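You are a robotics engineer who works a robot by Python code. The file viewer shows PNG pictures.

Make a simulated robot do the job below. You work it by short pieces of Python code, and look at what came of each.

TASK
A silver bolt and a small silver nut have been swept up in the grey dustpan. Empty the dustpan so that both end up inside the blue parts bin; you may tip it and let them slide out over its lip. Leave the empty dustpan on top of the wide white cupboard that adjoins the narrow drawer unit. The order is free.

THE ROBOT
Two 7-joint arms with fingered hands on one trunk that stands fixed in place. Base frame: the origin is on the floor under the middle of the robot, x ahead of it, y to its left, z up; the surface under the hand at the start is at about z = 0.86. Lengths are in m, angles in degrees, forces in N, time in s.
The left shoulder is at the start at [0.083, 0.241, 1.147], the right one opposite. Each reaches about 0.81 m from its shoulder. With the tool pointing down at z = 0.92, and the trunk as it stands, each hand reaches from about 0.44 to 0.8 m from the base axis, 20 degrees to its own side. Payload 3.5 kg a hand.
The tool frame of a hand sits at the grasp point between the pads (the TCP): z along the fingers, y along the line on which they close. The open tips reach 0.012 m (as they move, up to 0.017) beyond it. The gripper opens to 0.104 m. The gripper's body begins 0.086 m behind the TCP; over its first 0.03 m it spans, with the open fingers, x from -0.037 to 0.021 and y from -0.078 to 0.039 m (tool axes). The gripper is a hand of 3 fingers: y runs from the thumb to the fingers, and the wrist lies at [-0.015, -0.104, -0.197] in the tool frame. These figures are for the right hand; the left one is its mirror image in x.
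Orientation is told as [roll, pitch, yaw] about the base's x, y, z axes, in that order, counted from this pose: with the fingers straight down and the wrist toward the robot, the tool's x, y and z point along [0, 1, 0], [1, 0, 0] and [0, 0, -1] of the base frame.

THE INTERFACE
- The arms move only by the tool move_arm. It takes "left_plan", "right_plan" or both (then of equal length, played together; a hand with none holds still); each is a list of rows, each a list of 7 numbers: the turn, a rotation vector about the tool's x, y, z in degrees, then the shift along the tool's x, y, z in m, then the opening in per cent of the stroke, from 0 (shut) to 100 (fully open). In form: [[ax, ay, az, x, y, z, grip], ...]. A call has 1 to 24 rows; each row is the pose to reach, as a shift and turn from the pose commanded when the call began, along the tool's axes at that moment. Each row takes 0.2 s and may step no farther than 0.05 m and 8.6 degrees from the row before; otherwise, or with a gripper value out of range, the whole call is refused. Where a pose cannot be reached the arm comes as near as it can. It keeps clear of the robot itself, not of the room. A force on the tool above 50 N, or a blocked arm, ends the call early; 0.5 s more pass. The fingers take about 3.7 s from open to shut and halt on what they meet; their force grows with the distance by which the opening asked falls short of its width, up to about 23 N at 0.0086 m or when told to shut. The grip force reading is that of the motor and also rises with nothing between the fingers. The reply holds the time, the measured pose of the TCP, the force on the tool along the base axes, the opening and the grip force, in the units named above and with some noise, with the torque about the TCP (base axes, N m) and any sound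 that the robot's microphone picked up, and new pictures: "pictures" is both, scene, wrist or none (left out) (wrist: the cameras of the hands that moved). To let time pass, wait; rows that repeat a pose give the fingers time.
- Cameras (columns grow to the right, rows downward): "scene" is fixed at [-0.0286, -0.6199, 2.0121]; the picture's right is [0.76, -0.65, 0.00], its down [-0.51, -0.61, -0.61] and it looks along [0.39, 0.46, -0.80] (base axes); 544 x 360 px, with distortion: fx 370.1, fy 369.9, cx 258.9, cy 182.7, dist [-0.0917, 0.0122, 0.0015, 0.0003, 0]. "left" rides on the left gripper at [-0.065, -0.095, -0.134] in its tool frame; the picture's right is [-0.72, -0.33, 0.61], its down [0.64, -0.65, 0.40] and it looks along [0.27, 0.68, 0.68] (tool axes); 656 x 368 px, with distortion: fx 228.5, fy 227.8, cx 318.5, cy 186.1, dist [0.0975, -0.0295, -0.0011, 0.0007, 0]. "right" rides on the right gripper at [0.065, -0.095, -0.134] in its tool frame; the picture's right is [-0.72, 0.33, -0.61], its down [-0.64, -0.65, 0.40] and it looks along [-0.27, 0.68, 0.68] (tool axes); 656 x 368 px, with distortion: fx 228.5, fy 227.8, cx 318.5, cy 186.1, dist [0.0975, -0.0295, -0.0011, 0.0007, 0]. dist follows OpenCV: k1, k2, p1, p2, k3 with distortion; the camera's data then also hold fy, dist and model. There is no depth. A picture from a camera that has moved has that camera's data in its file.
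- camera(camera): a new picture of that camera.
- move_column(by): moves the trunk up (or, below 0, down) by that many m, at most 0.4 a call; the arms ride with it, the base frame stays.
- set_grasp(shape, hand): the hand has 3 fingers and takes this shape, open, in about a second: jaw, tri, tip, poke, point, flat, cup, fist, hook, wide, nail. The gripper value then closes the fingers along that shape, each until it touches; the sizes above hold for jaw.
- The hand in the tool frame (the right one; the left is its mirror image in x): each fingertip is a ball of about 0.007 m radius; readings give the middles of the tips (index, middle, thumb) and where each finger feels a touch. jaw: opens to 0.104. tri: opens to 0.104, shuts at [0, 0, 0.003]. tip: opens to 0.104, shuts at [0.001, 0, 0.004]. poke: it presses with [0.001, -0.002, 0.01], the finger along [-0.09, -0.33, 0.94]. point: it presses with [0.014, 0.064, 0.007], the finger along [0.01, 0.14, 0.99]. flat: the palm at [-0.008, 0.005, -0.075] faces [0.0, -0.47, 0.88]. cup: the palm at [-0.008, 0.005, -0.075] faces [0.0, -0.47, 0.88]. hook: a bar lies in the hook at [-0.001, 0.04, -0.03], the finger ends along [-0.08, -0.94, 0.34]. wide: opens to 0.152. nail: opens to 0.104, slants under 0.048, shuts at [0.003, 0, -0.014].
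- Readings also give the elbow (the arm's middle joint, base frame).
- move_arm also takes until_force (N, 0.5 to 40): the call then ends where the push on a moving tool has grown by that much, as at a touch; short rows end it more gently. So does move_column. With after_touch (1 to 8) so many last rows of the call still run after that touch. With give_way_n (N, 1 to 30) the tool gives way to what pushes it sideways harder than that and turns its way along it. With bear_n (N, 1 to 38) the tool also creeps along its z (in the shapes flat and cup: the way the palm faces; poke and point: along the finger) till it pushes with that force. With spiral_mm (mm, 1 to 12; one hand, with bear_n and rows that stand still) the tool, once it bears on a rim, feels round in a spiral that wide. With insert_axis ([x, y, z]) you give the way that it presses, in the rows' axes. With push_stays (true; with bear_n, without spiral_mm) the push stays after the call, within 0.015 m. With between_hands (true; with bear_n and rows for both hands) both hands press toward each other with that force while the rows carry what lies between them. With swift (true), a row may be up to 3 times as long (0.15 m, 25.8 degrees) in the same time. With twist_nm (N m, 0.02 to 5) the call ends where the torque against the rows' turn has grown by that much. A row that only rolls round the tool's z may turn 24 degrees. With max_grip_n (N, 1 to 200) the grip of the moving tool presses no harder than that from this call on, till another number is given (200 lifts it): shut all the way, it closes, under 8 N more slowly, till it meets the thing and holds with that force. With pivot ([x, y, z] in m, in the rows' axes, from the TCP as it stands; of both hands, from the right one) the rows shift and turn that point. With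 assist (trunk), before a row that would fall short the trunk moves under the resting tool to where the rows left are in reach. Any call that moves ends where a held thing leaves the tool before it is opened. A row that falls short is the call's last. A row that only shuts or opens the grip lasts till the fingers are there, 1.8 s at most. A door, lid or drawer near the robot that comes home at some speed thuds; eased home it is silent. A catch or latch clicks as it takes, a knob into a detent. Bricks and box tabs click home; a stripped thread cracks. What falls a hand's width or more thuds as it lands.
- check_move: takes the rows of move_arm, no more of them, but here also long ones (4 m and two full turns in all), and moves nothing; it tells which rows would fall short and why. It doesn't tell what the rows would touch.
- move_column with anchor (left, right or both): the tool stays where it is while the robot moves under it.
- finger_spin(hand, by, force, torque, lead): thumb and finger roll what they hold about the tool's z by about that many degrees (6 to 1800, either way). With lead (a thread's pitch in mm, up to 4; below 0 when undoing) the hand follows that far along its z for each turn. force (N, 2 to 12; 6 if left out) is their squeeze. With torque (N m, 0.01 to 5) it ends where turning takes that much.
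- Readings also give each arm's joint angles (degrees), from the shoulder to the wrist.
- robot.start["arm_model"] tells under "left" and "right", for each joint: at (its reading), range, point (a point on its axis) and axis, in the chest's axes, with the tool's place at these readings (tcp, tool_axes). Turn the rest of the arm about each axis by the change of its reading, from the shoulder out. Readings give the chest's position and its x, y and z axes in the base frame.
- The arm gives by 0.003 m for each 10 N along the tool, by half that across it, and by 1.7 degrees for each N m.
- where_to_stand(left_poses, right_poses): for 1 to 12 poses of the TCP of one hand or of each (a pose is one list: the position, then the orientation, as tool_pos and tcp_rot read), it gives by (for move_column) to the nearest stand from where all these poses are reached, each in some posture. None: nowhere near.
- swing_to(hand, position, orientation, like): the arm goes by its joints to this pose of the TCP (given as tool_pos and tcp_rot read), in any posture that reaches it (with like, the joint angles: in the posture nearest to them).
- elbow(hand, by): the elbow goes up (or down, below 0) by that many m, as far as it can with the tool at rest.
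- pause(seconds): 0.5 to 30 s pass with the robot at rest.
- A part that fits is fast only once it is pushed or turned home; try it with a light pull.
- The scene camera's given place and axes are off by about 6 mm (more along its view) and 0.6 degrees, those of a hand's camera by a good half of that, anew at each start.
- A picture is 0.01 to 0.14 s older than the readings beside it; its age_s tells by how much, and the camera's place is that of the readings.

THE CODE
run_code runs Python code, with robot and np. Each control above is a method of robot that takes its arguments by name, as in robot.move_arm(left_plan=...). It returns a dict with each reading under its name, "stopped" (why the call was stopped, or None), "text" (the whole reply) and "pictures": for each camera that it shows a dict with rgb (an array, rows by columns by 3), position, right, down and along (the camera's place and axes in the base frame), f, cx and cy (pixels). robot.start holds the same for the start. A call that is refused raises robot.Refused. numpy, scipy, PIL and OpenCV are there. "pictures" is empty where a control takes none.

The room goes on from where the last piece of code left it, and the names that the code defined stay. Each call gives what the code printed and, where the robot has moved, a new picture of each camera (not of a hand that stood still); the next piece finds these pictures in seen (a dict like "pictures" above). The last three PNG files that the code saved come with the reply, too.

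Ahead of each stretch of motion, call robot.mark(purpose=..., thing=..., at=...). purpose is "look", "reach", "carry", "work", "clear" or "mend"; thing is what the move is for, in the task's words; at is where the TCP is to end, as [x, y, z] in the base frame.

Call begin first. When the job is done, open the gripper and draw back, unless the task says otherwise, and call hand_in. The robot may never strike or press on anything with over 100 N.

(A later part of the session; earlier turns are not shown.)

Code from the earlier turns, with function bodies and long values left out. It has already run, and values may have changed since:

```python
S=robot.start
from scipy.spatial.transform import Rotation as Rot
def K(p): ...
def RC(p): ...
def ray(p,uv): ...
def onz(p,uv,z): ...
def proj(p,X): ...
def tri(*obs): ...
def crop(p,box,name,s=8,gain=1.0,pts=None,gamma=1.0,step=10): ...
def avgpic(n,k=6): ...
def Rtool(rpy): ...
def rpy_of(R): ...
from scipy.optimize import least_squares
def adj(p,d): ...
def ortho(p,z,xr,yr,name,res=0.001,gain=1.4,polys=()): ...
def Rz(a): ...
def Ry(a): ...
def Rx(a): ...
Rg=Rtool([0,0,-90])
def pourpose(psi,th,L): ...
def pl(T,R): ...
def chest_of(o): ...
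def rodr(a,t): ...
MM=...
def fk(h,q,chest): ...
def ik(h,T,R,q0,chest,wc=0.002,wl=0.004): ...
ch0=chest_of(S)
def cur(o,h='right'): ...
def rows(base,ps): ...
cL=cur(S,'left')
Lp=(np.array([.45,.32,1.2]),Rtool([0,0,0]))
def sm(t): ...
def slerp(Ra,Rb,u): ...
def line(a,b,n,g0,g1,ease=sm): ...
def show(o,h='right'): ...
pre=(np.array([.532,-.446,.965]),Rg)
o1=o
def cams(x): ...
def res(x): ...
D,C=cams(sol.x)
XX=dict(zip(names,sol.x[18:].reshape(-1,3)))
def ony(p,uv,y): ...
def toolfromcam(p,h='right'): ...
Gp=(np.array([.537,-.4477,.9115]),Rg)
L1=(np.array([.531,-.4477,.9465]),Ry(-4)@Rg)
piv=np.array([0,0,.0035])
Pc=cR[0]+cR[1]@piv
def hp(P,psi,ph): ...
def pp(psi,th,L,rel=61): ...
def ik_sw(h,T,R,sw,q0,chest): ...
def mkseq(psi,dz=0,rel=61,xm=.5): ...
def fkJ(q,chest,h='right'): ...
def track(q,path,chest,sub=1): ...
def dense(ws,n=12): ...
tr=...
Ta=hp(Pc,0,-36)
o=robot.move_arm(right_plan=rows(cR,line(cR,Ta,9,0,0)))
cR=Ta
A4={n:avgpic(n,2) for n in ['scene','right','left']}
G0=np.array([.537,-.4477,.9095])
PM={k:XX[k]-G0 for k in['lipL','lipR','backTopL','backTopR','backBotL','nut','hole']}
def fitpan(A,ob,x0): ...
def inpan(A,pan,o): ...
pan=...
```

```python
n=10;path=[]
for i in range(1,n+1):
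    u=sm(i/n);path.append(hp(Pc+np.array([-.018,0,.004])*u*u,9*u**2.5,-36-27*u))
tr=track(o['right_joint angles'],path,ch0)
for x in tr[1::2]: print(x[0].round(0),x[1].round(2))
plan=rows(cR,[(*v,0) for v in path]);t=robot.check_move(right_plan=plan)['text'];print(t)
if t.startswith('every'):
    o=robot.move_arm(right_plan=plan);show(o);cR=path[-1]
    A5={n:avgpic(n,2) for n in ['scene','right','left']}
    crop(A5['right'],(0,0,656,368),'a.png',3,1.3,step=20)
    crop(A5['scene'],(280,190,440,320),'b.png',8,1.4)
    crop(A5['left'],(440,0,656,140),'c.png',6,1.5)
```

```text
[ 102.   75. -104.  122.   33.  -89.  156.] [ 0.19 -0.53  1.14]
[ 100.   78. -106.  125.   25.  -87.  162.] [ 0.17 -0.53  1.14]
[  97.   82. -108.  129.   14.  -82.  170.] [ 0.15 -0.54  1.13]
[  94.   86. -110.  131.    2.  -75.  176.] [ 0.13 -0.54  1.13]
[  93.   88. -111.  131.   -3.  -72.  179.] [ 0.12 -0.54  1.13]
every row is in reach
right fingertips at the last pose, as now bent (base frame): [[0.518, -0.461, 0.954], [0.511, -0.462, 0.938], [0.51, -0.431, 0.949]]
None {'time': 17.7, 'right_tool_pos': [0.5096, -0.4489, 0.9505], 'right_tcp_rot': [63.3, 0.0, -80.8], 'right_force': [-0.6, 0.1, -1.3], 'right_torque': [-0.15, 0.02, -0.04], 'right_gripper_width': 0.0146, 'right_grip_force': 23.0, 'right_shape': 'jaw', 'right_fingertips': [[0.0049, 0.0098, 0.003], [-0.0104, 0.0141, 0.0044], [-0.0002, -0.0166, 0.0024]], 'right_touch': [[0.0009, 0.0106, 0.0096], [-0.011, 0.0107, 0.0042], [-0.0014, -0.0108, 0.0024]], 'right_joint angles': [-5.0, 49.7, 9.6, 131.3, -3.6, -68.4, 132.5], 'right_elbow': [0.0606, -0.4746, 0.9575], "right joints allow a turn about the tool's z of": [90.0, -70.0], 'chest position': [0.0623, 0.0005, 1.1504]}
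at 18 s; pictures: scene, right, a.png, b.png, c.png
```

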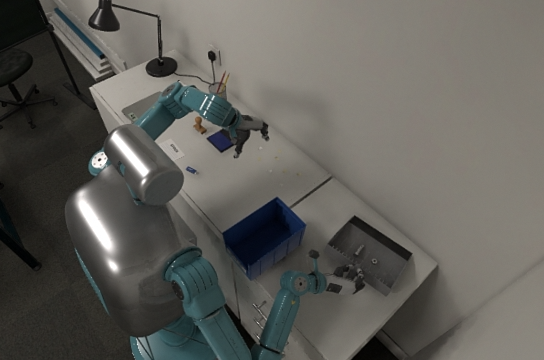

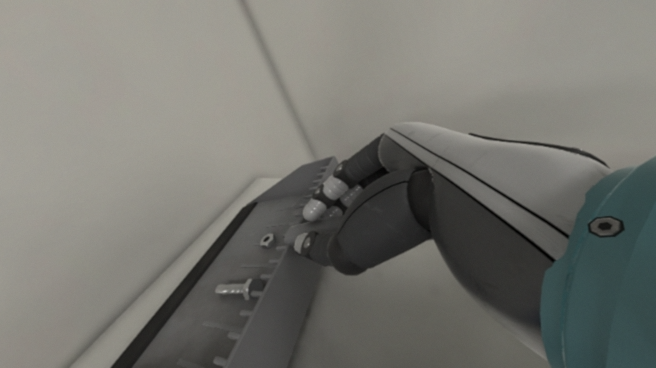

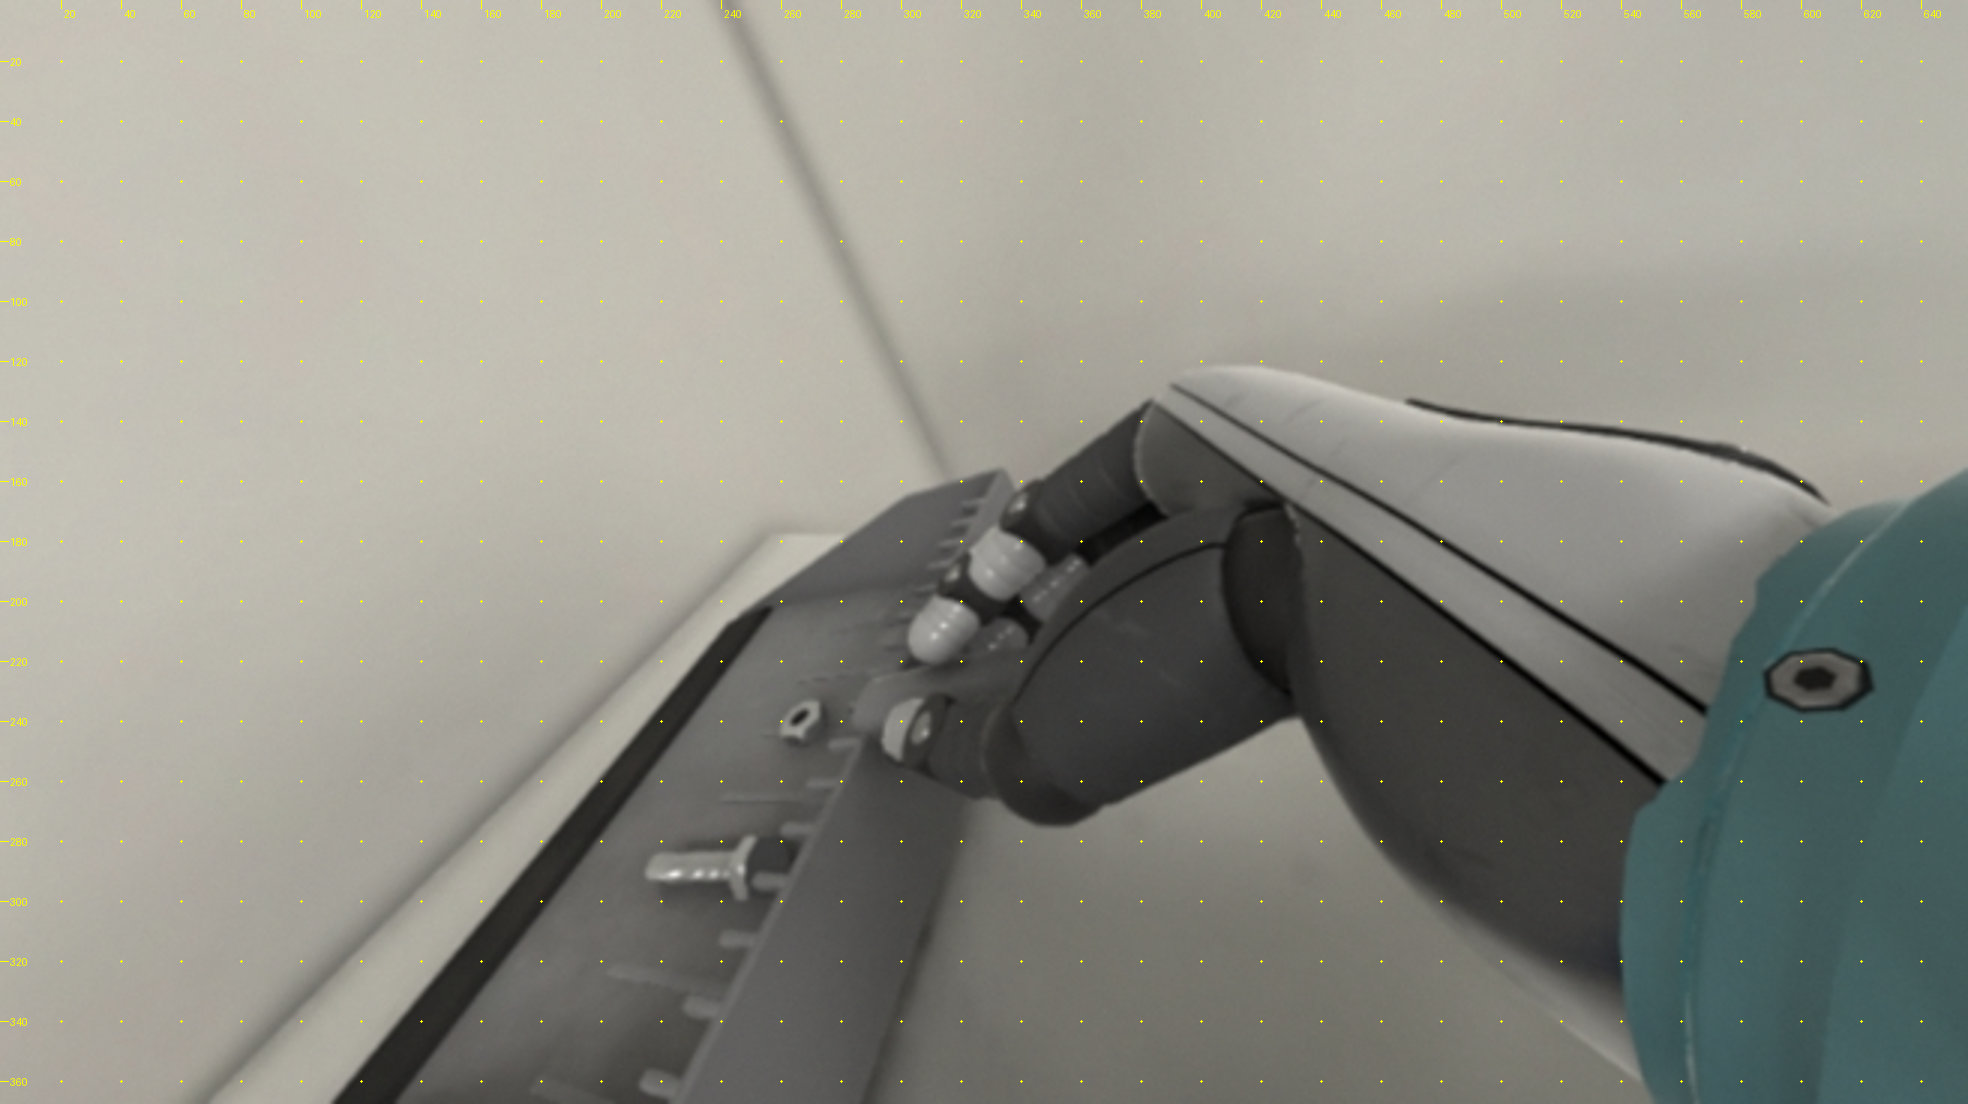

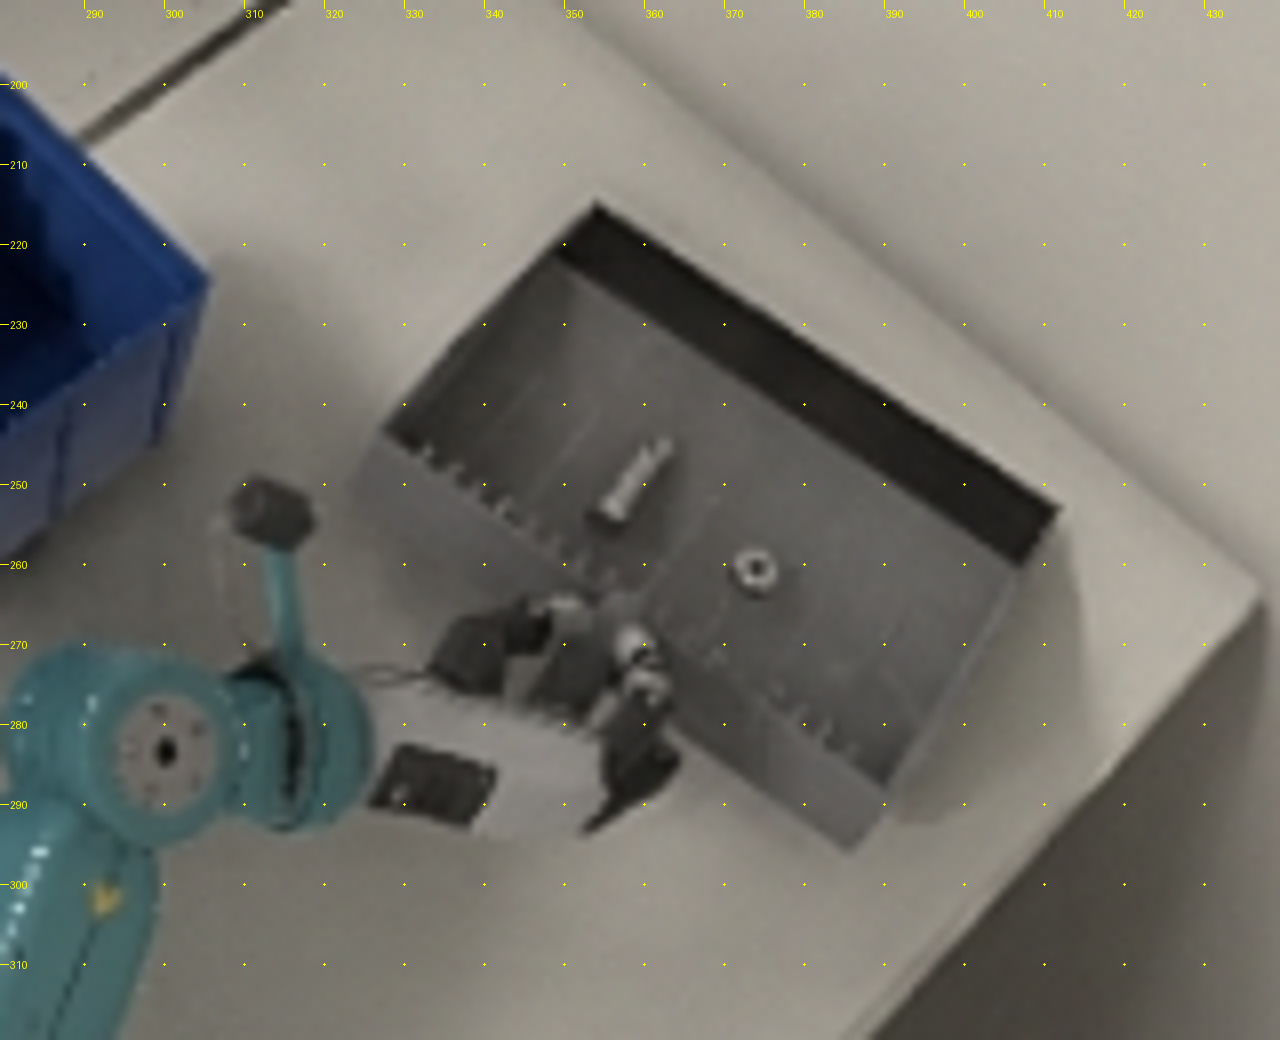

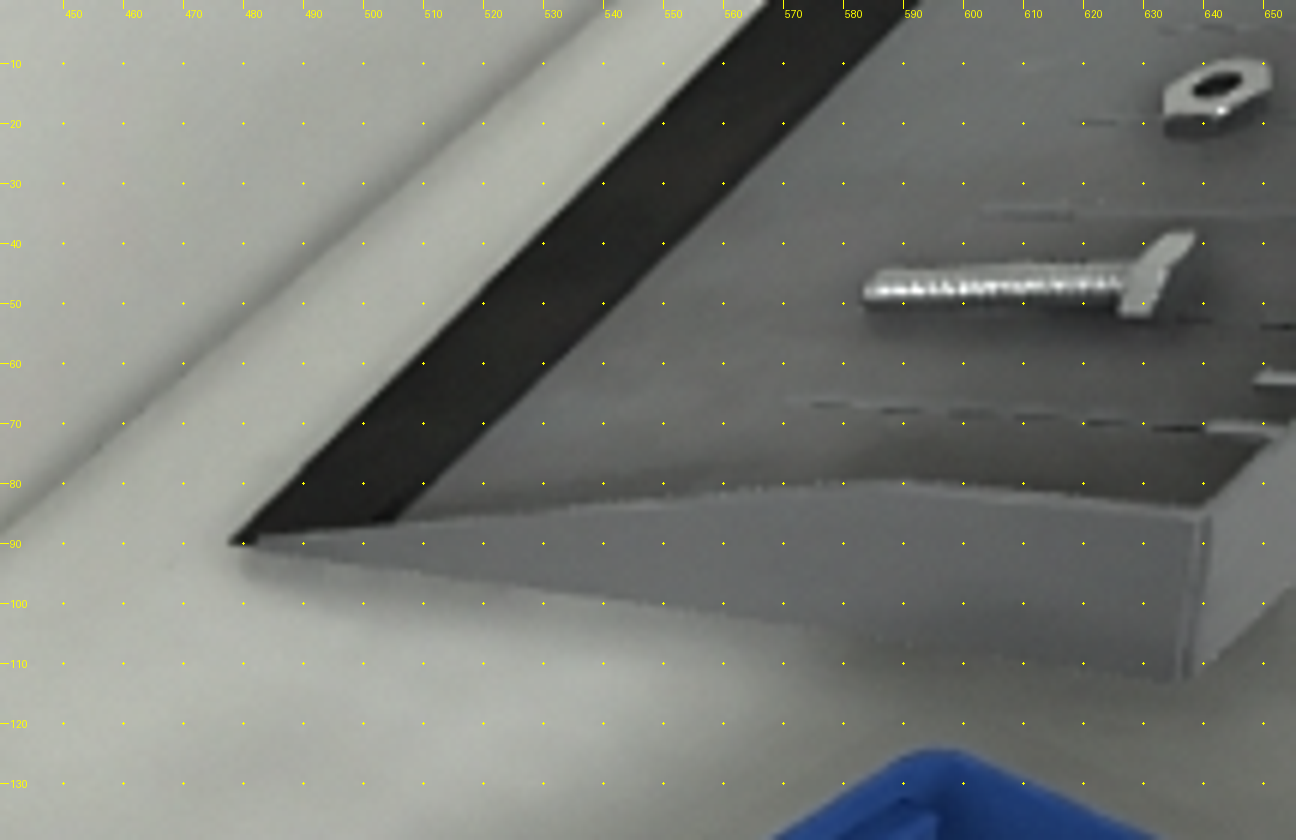

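```python
pan=fitpan(A5,[('r','lipR',(241.5,208.5)),('r','backTopR',(334,155.7)),('r','nut',(266.3,238.5)),('r','kinkR',(301.5,165)),('r','stripR',(257.5,201.5)),('s','lipL',(354,214.3)),('s','lipR',(412.3,253)),('s','nut',(374,260.4)),('s','backBotR',(385.7,296.2)),('s','backTopL',(326.7,243.3)),('l','lipL',(477.3,90)),('l','backTopL',(641,85)),('l','nut',(642.3,13.5))],[.51,-.448,.945,0,9,9])
inpan(A5,pan,o)
F=[];Tq=[]
for i in range(2):
    o=robot.pause(seconds=0.5);F.append(o['right_mean force']);Tq.append(o['right_torque'])
print(F,Tq);show(o)
crop(A5['right'],(260,170,380,280),'a.png',9,1.5)
```

```text
pan [ 0.511  -0.447   0.9429] [ 2.4  7.3 10.1] rms 0.65
lips [ 0.7126 -0.2878  0.8745] [ 0.7523 -0.5237  0.8646]
tips in pan [[0.0035, -0.0133, 0.0117], [-0.0003, -0.0181, -0.003], [0.0016, 0.0129, 0.0061]] rel [-70.7  -2.2  -0.9]
[[-0.29, 0.19, -1.69], [-0.47, 0.11, -1.99]] [[-0.19, 0.04, 0.0], [-0.09, 0.02, -0.01]]
None {'time': 18.7, 'right_tool_pos': [0.5097, -0.449, 0.9502], 'right_tcp_rot': [63.3, 0.1, -80.9], 'right_force': [-0.3, 0.3, -2.3], 'right_mean force': [-0.47, 0.11, -1.99], 'right_torque': [-0.09, 0.02, -0.01], 'right_gripper_width': 0.0146, 'right_grip_force': 23.0, 'right_shape': 'jaw', 'right_fingertips': [[0.0049, 0.0098, 0.003], [-0.0104, 0.0141, 0.0044], [-0.0002, -0.0166, 0.0024]], 'right_touch': [[0.0008, 0.0112, 0.0093], [-0.0105, 0.0108, 0.0045], [-0.0008, -0.0111, 0.002]], 'right_joint angles': [-5.0, 49.7, 9.6, 131.2, -3.6, -68.5, 132.5], 'right_elbow': [0.063, -0.4764, 0.9566], 'chest position': [0.0624, 0.0005, 1.1504]}
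at 19 s; pictures: scene, a.png
```

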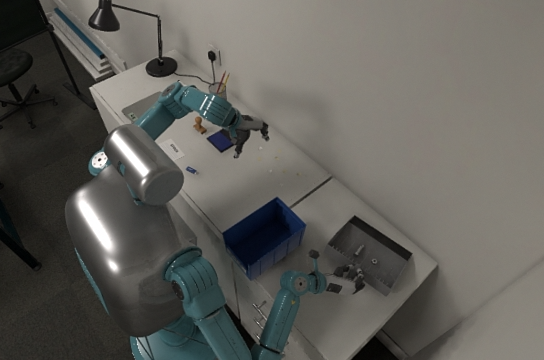

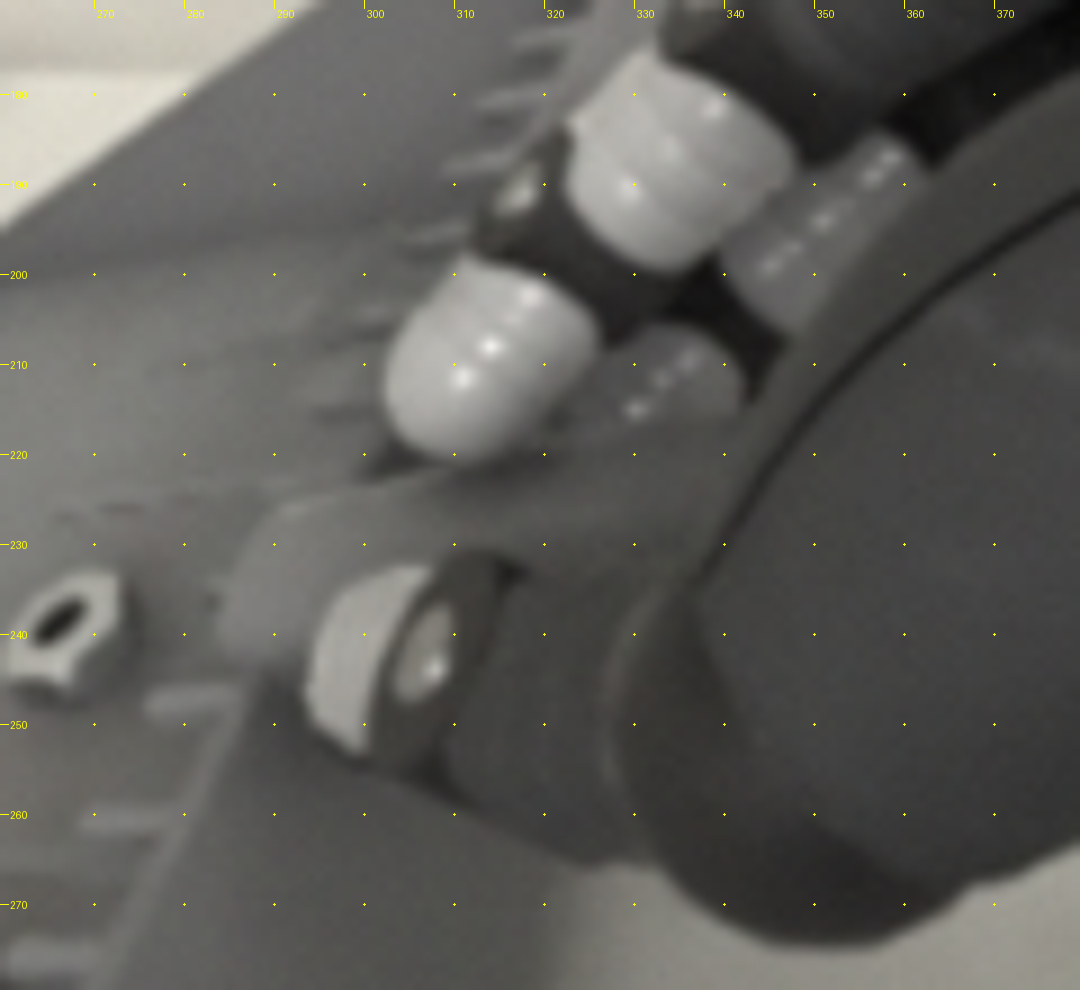

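```python
def mk2(psi,dz,rel=72,dz2=None):
    dz2=dz if dz2 is None else dz2
    sq=[(hp([.512,-.447,.906],10,-rel),0),(hp([.512,-.447,1.055],15,-rel-3),dz),(hp([.5,-.45,1.06],psi/2+5,-rel-3),dz),(pp(psi,-2,[.38,-.195,1.025],rel),dz),(pp(psi,25,[.38,-.195,1.005],rel),dz),(pp(psi,40,[.38,-.195,1.005],rel),dz),
    (pp((psi+135)/2,40,[.38,.0,1.02],rel),dz),(pp(135,35,[.375,.177,.95],rel),dz2),(pp(135,30,[.375,.177,.866],rel),dz2),(pp(135,0,[.375,.177,.866],40),dz2)]
    return [(T-[0,0,z],R) for (T,R),z in sq]
for psi,dz,dz2 in [(92,0,0),(103,0,0),(92,.1,.1),(103,.1,.1)]:
    sq=mk2(psi,dz,72,dz2)
    tr=track(o['right_joint angles'],dense([cR]+sq),ch0);print(psi,dz)
    for x in tr[11::12]: print('  ',x[0].round(0),x[1].round(2),x[2].round(2))
    print(robot.check_move(right_plan=rows(cR,[(*v,0) for v in sq]),left_plan=rows(cL,[(*cL,100)]*5+[(*Lp,100)]*5))['text'].split('\n')[0])
```

```text
92 0
   [-10.  39.   8. 124. -20. -51. 141.] [ 0.03 -0.43  0.92] [ 0.3  -0.38  0.95]
   [-10.  57.  26. 137.   8. -62. 136.] [ 0.05 -0.5   0.99] [ 0.29 -0.4   1.09]
   [-57.  70.  64. 113. 117. -14.  44.] [ 0.01 -0.53  1.1 ] [ 0.29 -0.54  1.1 ]
   [-33.  68.  54.  92. 148. -72.   4.] [ 0.03 -0.53  1.07] [ 0.29 -0.63  1.1 ]
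   [-35.  76.  79. 108. 125. -77.  27.] [ 0.06 -0.54  1.11] [ 0.29 -0.55  1.27]
   [-31.  88.  87. 114. 116. -84.  40.] [ 0.1  -0.54  1.16] [ 0.29 -0.47  1.35]
   [-40. 121.  84. 110. 123. -62.  42.] [ 0.22 -0.48  1.26] [ 0.39 -0.29  1.37]
   [-62. 156.  87.  85. 128. -50.  22.] [ 0.36 -0.34  1.23] [ 0.51 -0.11  1.27]
   [-75. 153.  85.  86. 127. -43.  14.] [ 0.36 -0.35  1.17] [ 0.53 -0.13  1.16]
   [-89. 154.  86.  74. 128. -44.  -5.] [ 0.36 -0.35  1.1 ] [ 0.57 -0.16  1.05]
right hand would fall short: row 8, 9, 10 (row 8: joint 2 at its end (1 is at the shoulder); short by 0.049 m and 5.0 degrees; another posture of the arm reaches the last pose; with assist the robot looks for a place from which the rows are in reach)
103 0
   [-10.  39.   8. 124. -20. -51. 141.] [ 0.03 -0.43  0.92] [ 0.3  -0.38  0.95]
   [-10.  57.  26. 137.   8. -62. 136.] [ 0.05 -0.5   0.99] [ 0.29 -0.4   1.09]
   [-45.  70.  57. 108. 129. -23.  30.] [ 0.03 -0.53  1.09] [ 0.3  -0.56  1.1 ]
   [-25.  92.  24.  75. 174. -78. -18.] [ 0.12 -0.54  1.15] [ 0.38 -0.64  1.1 ]
   [-11.  88.  46.  94. 134. -78.  12.] [ 0.1  -0.54  1.15] [ 0.36 -0.56  1.27]
   [ -5.  96.  51. 103. 126. -79.  23.] [ 0.11 -0.54  1.19] [ 0.34 -0.48  1.35]
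   [-23. 128.  57. 104. 143. -53.  22.] [ 0.21 -0.46  1.31] [ 0.42 -0.29  1.37]
   [-50. 158.  69.  85. 150. -42.   9.] [ 0.34 -0.33  1.28] [ 0.51 -0.11  1.27]
   [-64. 156.  68.  86. 149. -35.   0.] [ 0.36 -0.34  1.22] [ 0.53 -0.13  1.16]
   [-79. 156.  70.  74. 148. -37. -15.] [ 0.37 -0.34  1.14] [ 0.57 -0.16  1.05]
every row is in reach
92 0.1
   [-10.  39.   8. 124. -20. -51. 141.] [ 0.03 -0.43  0.92] [ 0.3  -0.38  0.95]
   [-14.  46.  15. 128. -11. -48. 141.] [ 0.03 -0.46  0.95] [ 0.29 -0.4   0.99]
   [-46.  71.  37. 106.  10.   9. 142.] [ 0.03 -0.53  1.08] [ 0.29 -0.54  1.  ]
   [-65.  79.  50.  86.  -4.  65. 148.] [ 0.05 -0.54  1.12] [ 0.29 -0.63  1.  ]
   [-72.  70.  89. 113. -47.  57. 187.] [ 0.01 -0.53  1.14] [ 0.29 -0.55  1.17]
   [-72.  76. 106. 125. -66.  64. 211.] [ 0.03 -0.54  1.15] [ 0.28 -0.47  1.25]
   [-72. 115. 106. 122. -76.  60. 227.] [ 0.23 -0.5   1.18] [ 0.39 -0.29  1.27]
   [-84. 155. 101.  90. -75.  52. 207.] [ 0.37 -0.34  1.13] [ 0.51 -0.11  1.17]
   [-98. 155. 101.  84. -73.  46. 193.] [ 0.36 -0.34  1.06] [ 0.53 -0.13  1.06]
   [-109.  159.  104.   63.  -68.   49.  168.] [ 0.34 -0.32  1.01] [ 0.57 -0.16  0.95]
right hand would fall short: row 8, 9, 10 (row 8: joint 1, 2 at its end (1 is at the shoulder); short by 0.04 m and 4.0 degrees; another posture of the arm reaches the last pose; with assist the robot looks for a place from which the rows are in reach)
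103 0.1
   [-10.  39.   8. 124. -20. -51. 141.] [ 0.03 -0.43  0.92] [ 0.3  -0.38  0.95]
   [-14.  46.  15. 128. -11. -48. 141.] [ 0.03 -0.46  0.95] [ 0.29 -0.4   0.99]
   [-49.  75.  38. 101.  10.  18. 144.] [ 0.04 -0.54  1.1 ] [ 0.3  -0.56  1.  ]
   [-61. 101.  33.  67.  13.  79. 138.] [ 0.16 -0.53  1.15] [ 0.38 -0.64  1.  ]
   [-34.  82.  54.  99. -47.  68. 181.] [ 0.08 -0.54  1.12] [ 0.36 -0.56  1.17]
   [-30.  85.  64. 114. -63.  71. 199.] [ 0.09 -0.54  1.14] [ 0.34 -0.48  1.25]
   [-39. 121.  64. 115. -55.  45. 208.] [ 0.22 -0.49  1.25] [ 0.42 -0.29  1.27]
   [-65. 156.  73.  90. -48.  35. 194.] [ 0.36 -0.34  1.21] [ 0.51 -0.11  1.17]
   [-82. 155.  76.  84. -47.  33. 180.] [ 0.37 -0.34  1.13] [ 0.53 -0.13  1.06]
   [-98. 159.  82.  63. -44.  40. 159.] [ 0.36 -0.32  1.05] [ 0.57 -0.16  0.95]
right hand would fall short: row 8, 9, 10 (row 8: joint 1, 2 at its end (1 is at the shoulder); short by 0.041 m and 3.0 degrees; another posture of the arm reaches the last pose; with assist the robot looks for a place from which the rows are in reach)
at 19 s; pictures: scene
```

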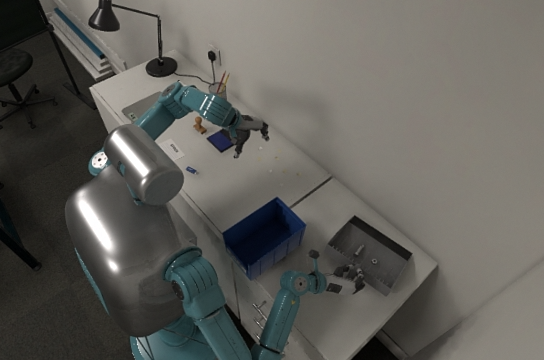

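```python
robot.mark(purpose='mend',thing='grey dustpan',at=[.502,-.448,.908])
Pn=cR[0]+cR[1]@piv;print(Pn)
Td=hp(Pn+[-.007,0,-.0335],9.5,-70)
Te=hp(Pn+[-.007,0,-.0425],9.5,-70)
path=line(cR,Td,6,0,0)+[(*Td,27)]+line(Td,Te,3,27,27)
plan=rows(cR,path);t=robot.check_move(right_plan=plan)['text'];print(t)
o=robot.move_arm(right_plan=plan);print(o['text']);cR=Te
A6={n:avgpic(n,3) for n in ['scene','right','left']}
crop(A6['right'],(100,120,460,368),'a.png',5,1.3,step=10)
crop(A6['scene'],(280,190,440,320),'b.png',8,1.4)
crop(A6['left'],(440,0,656,140),'c.png',6,1.5)
```

```text
[ 0.51324415 -0.4477      0.94700853]
every row is in reach
right fingertips at the last pose, as now bent (base frame): [[0.509, -0.457, 0.911], [0.505, -0.463, 0.895], [0.502, -0.432, 0.906]]
time: 21.9
left_tool_pos: [0.4622, -0.0044, 1.1809]
left_tcp_rot: [0.0, 0.0, 0.0]
left_force: [-0.4, -0.6, 0.2]
left_torque: [0.01, 0.01, 0.01]
left_gripper_width: 0.1034
left_grip_force: 0.2
left_shape: jaw
left_fingertips: [[-0.0062, 0.0578, 0.0031], [0.0111, 0.0591, 0.004], [-0.0007, -0.0591, 0.002]]
left_joint angles: [117.2, 8.3, -62.8, 97.5, 71.7, -115.2, 80.3]
left_elbow: [0.3671, 0.2608, 1.2492]
right_tool_pos: [0.5013, -0.4484, 0.9081]
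right_tcp_rot: [69.9, -0.1, -80.0]
right_force: [-1.0, -0.3, 3.3]
right_torque: [-0.01, 0.17, 0.03]
right_gripper_width: 0.0306
right_grip_force: 0.1
right_shape: jaw
right_fingertips: [[0.005, 0.0214, 0.0042], [-0.0114, 0.0203, 0.0038], [-0.0001, -0.0214, 0.003]]
right_joint angles: [-11.6, 40.8, 9.2, 126.2, -17.8, -53.0, 139.4]
right_elbow: [0.0276, -0.4394, 0.9246]
right joints allow a turn about the tool's z of: [110.0, -40.0]
trunk travel left (down, up): [-0.245, 0.509]
chest position: [0.0622, 0.0006, 1.1503]
chest axes: [[0.9844, 0.0, -0.1762], [0.0, 1.0, 0.0], [0.1762, 0.0, 0.9844]]
at 22 s; pictures: scene, right, a.png, b.png, c.png
```

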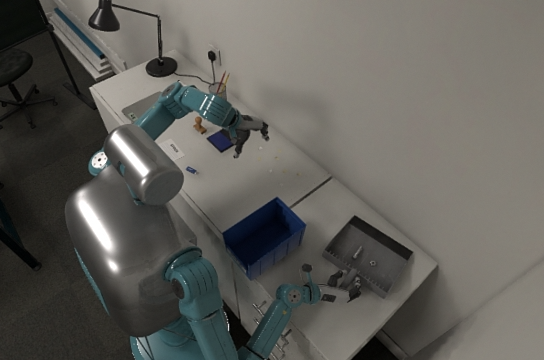

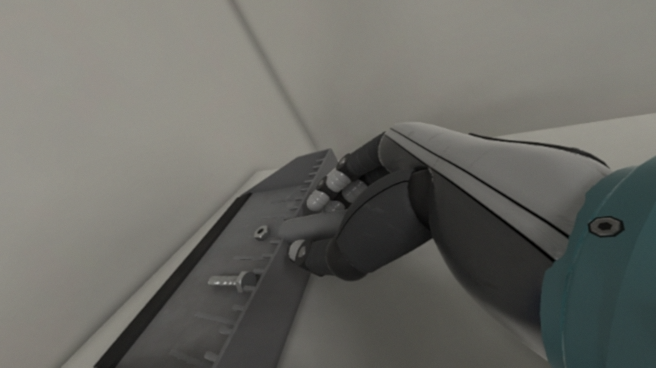

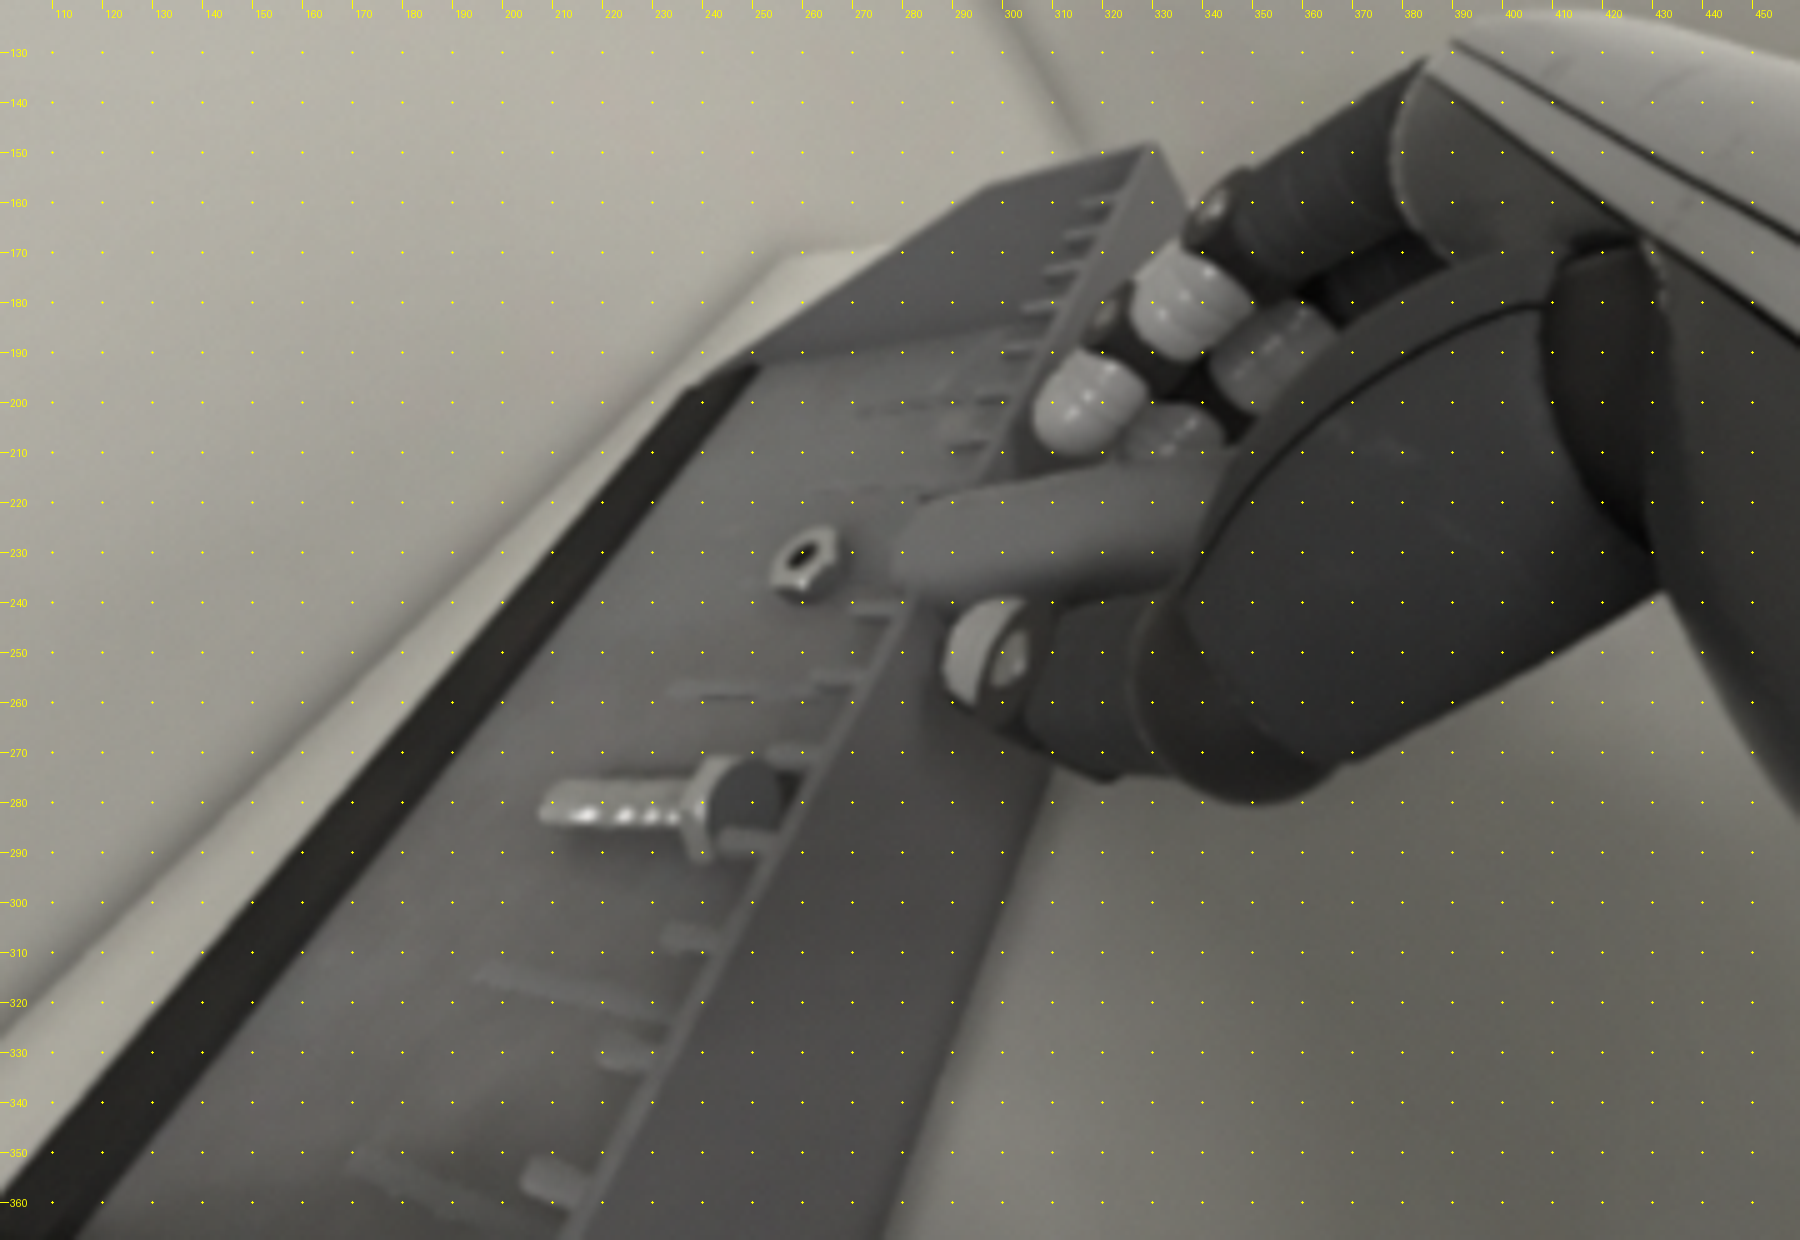

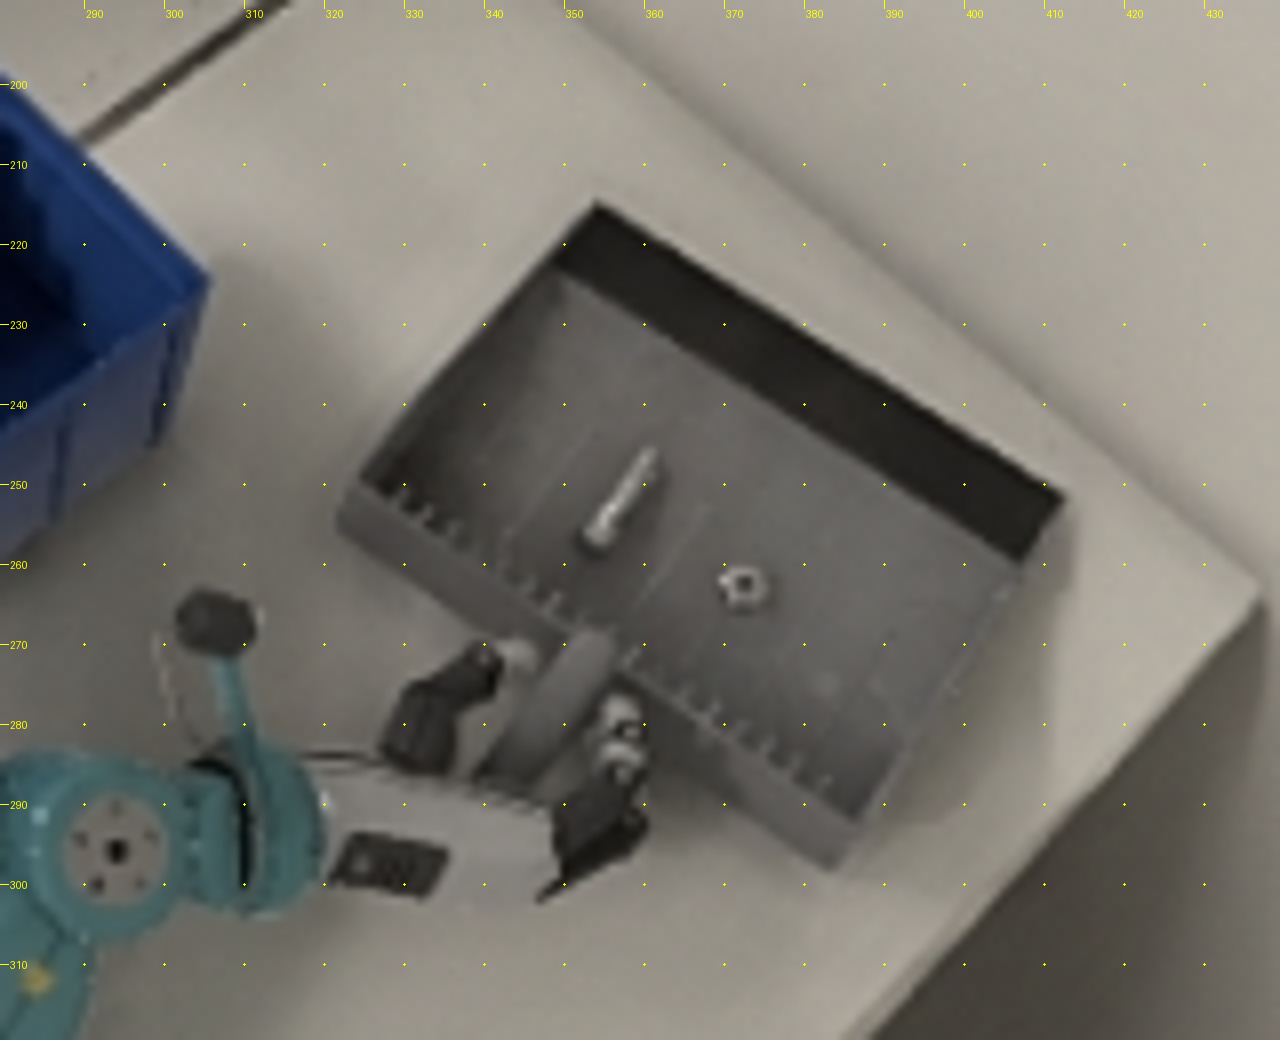

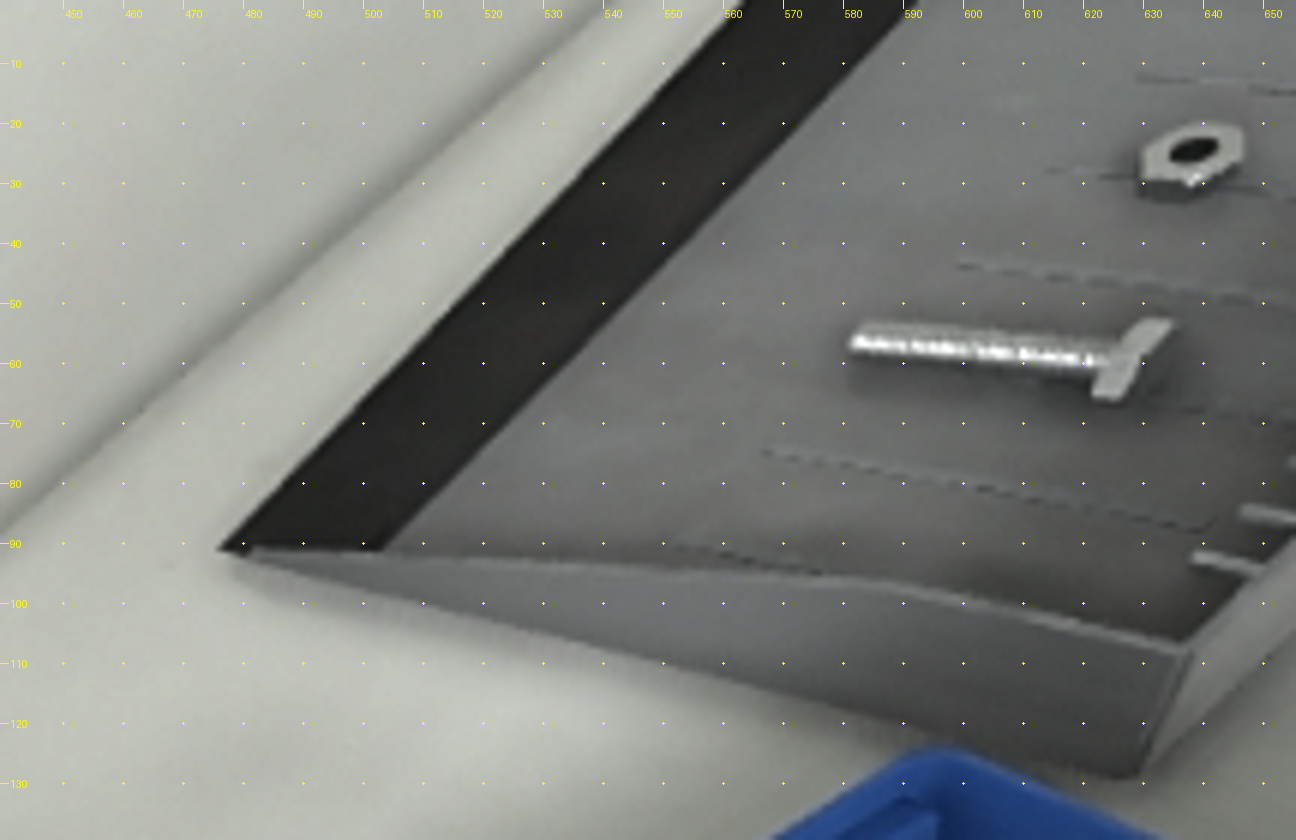

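```python
pan=fitpan(A6,[('r','lipR',(236.5,197)),('r','backTopR',(330.3,147.7)),('r','nut',(260.3,230.6)),('r','kinkR',(297,156.7)),('r','stripR',(252.3,192.5)),('s','lipL',(354,214.3)),('s','lipR',(413,251.7)),('s','nut',(372.5,262.4)),('s','backBotR',(384,298.7)),('s','backTopL',(323.8,249.5)),('l','lipL',(475.5,91)),('l','backTopL',(638.5,108)),('l','nut',(638.3,24.3)),('l','backBotL',(628.7,129.5))],[.51,-.448,.91,0,0,9])
inpan(A6,pan,o);print(toolfromcam(A6['right'])[0])
```

```text
pan [ 0.506  -0.4461  0.9065] [ 0.5 -1.7 10.2] rms 0.53
lips [ 0.7155 -0.2865  0.8703] [ 0.7569 -0.5223  0.8682]
tips in pan [[0.003, -0.0231, 0.0051], [-0.0034, -0.0222, -0.01], [0.0001, 0.0196, 0.0004]] rel [-68.3  -0.6  -0.1]
[ 0.50364724 -0.44832531  0.90821146]
at 22 s; pictures: none, as the robot has not moved
```

```python
Pe=cR[0]+cR[1]@piv
Tf=hp(Pe+[0,-.0005,-.0032],9.5,-68)
o=robot.move_arm(right_plan=rows(cR,line(cR,Tf,2,27,27)+[(*Tf,0)]*3));show(o);cR=Tf
A7={n:avgpic(n,1) for n in ['right']}
crop(A7['right'],(200,130,400,300),'a.png',6,1.3,step=10)
if o['right_gripper_width']>.011 and o['right_grip_force']>18:
    robot.mark(purpose='carry',thing='grey dustpan',at=[.43,-.42,1.06])
    Tg=hp(Pe+[0,0,.032],10,-69)
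    o=robot.move_arm(right_plan=rows(cR,line(cR,Tg,6,0,0)));show(o);cR=Tg
    A8={n:avgpic(n,2) for n in ['scene','right','left']}
    crop(A8['right'],(200,130,400,300),'b.png',6,1.3,step=10)
    crop(A8['left'],(440,0,656,140),'c.png',6,1.5)
```

```text
None {'time': 24.2, 'right_tool_pos': [0.503, -0.4492, 0.9035], 'right_tcp_rot': [67.6, 0.0, -80.2], 'right_force': [-0.6, 0.9, 1.7], 'right_mean force': [0.04, 0.91, 1.8], 'right_torque': [-0.06, 0.18, 0.07], 'right_gripper_width': 0.0177, 'right_grip_force': 23.2, 'right_shape': 'jaw', 'right_fingertips': [[0.0065, 0.0138, 0.0028], [-0.0124, 0.0137, 0.003], [0.0002, -0.0168, 0.002]], 'right_touch': [[0.0059, 0.0109, 0.0032], [-0.0121, 0.0098, 0.0028], [0.0005, -0.0128, 0.0027]], 'right_joint angles': [-10.8, 42.1, 8.5, 126.3, -15.5, -55.5, 137.8], 'right_elbow': [0.0319, -0.4457, 0.9304], "right joints allow a turn about the tool's z of": [110.0, -50.0], 'chest position': [0.0623, 0.0008, 1.1503]}
None {'time': 25.7, 'right_tool_pos': [0.5028, -0.4477, 0.939], 'right_tcp_rot': [69.0, 0.2, -79.8], 'right_force': [-0.1, 0.2, -2.9], 'right_torque': [-0.08, 0.33, -0.02], 'right_gripper_width': 0.0173, 'right_grip_force': 23.5, 'right_shape': 'jaw', 'right_fingertips': [[0.0065, 0.0138, 0.0028], [-0.013, 0.0147, 0.0031], [-0.0007, -0.0173, 0.0021]], 'right_touch': [[0.0064, 0.0098, 0.003], [-0.0115, 0.0094, 0.0026], [-0.0009, -0.0121, 0.0024]], 'right_joint angles': [-10.8, 45.0, 11.5, 130.3, -10.9, -58.6, 137.0], 'right_elbow': [0.037, -0.4554, 0.9441], "right joints allow a turn about the tool's z of": [100.0, -50.0], 'chest position': [0.0624, 0.0004, 1.1508]}
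at 26 s; pictures: scene, right, a.png, b.png, c.png
```

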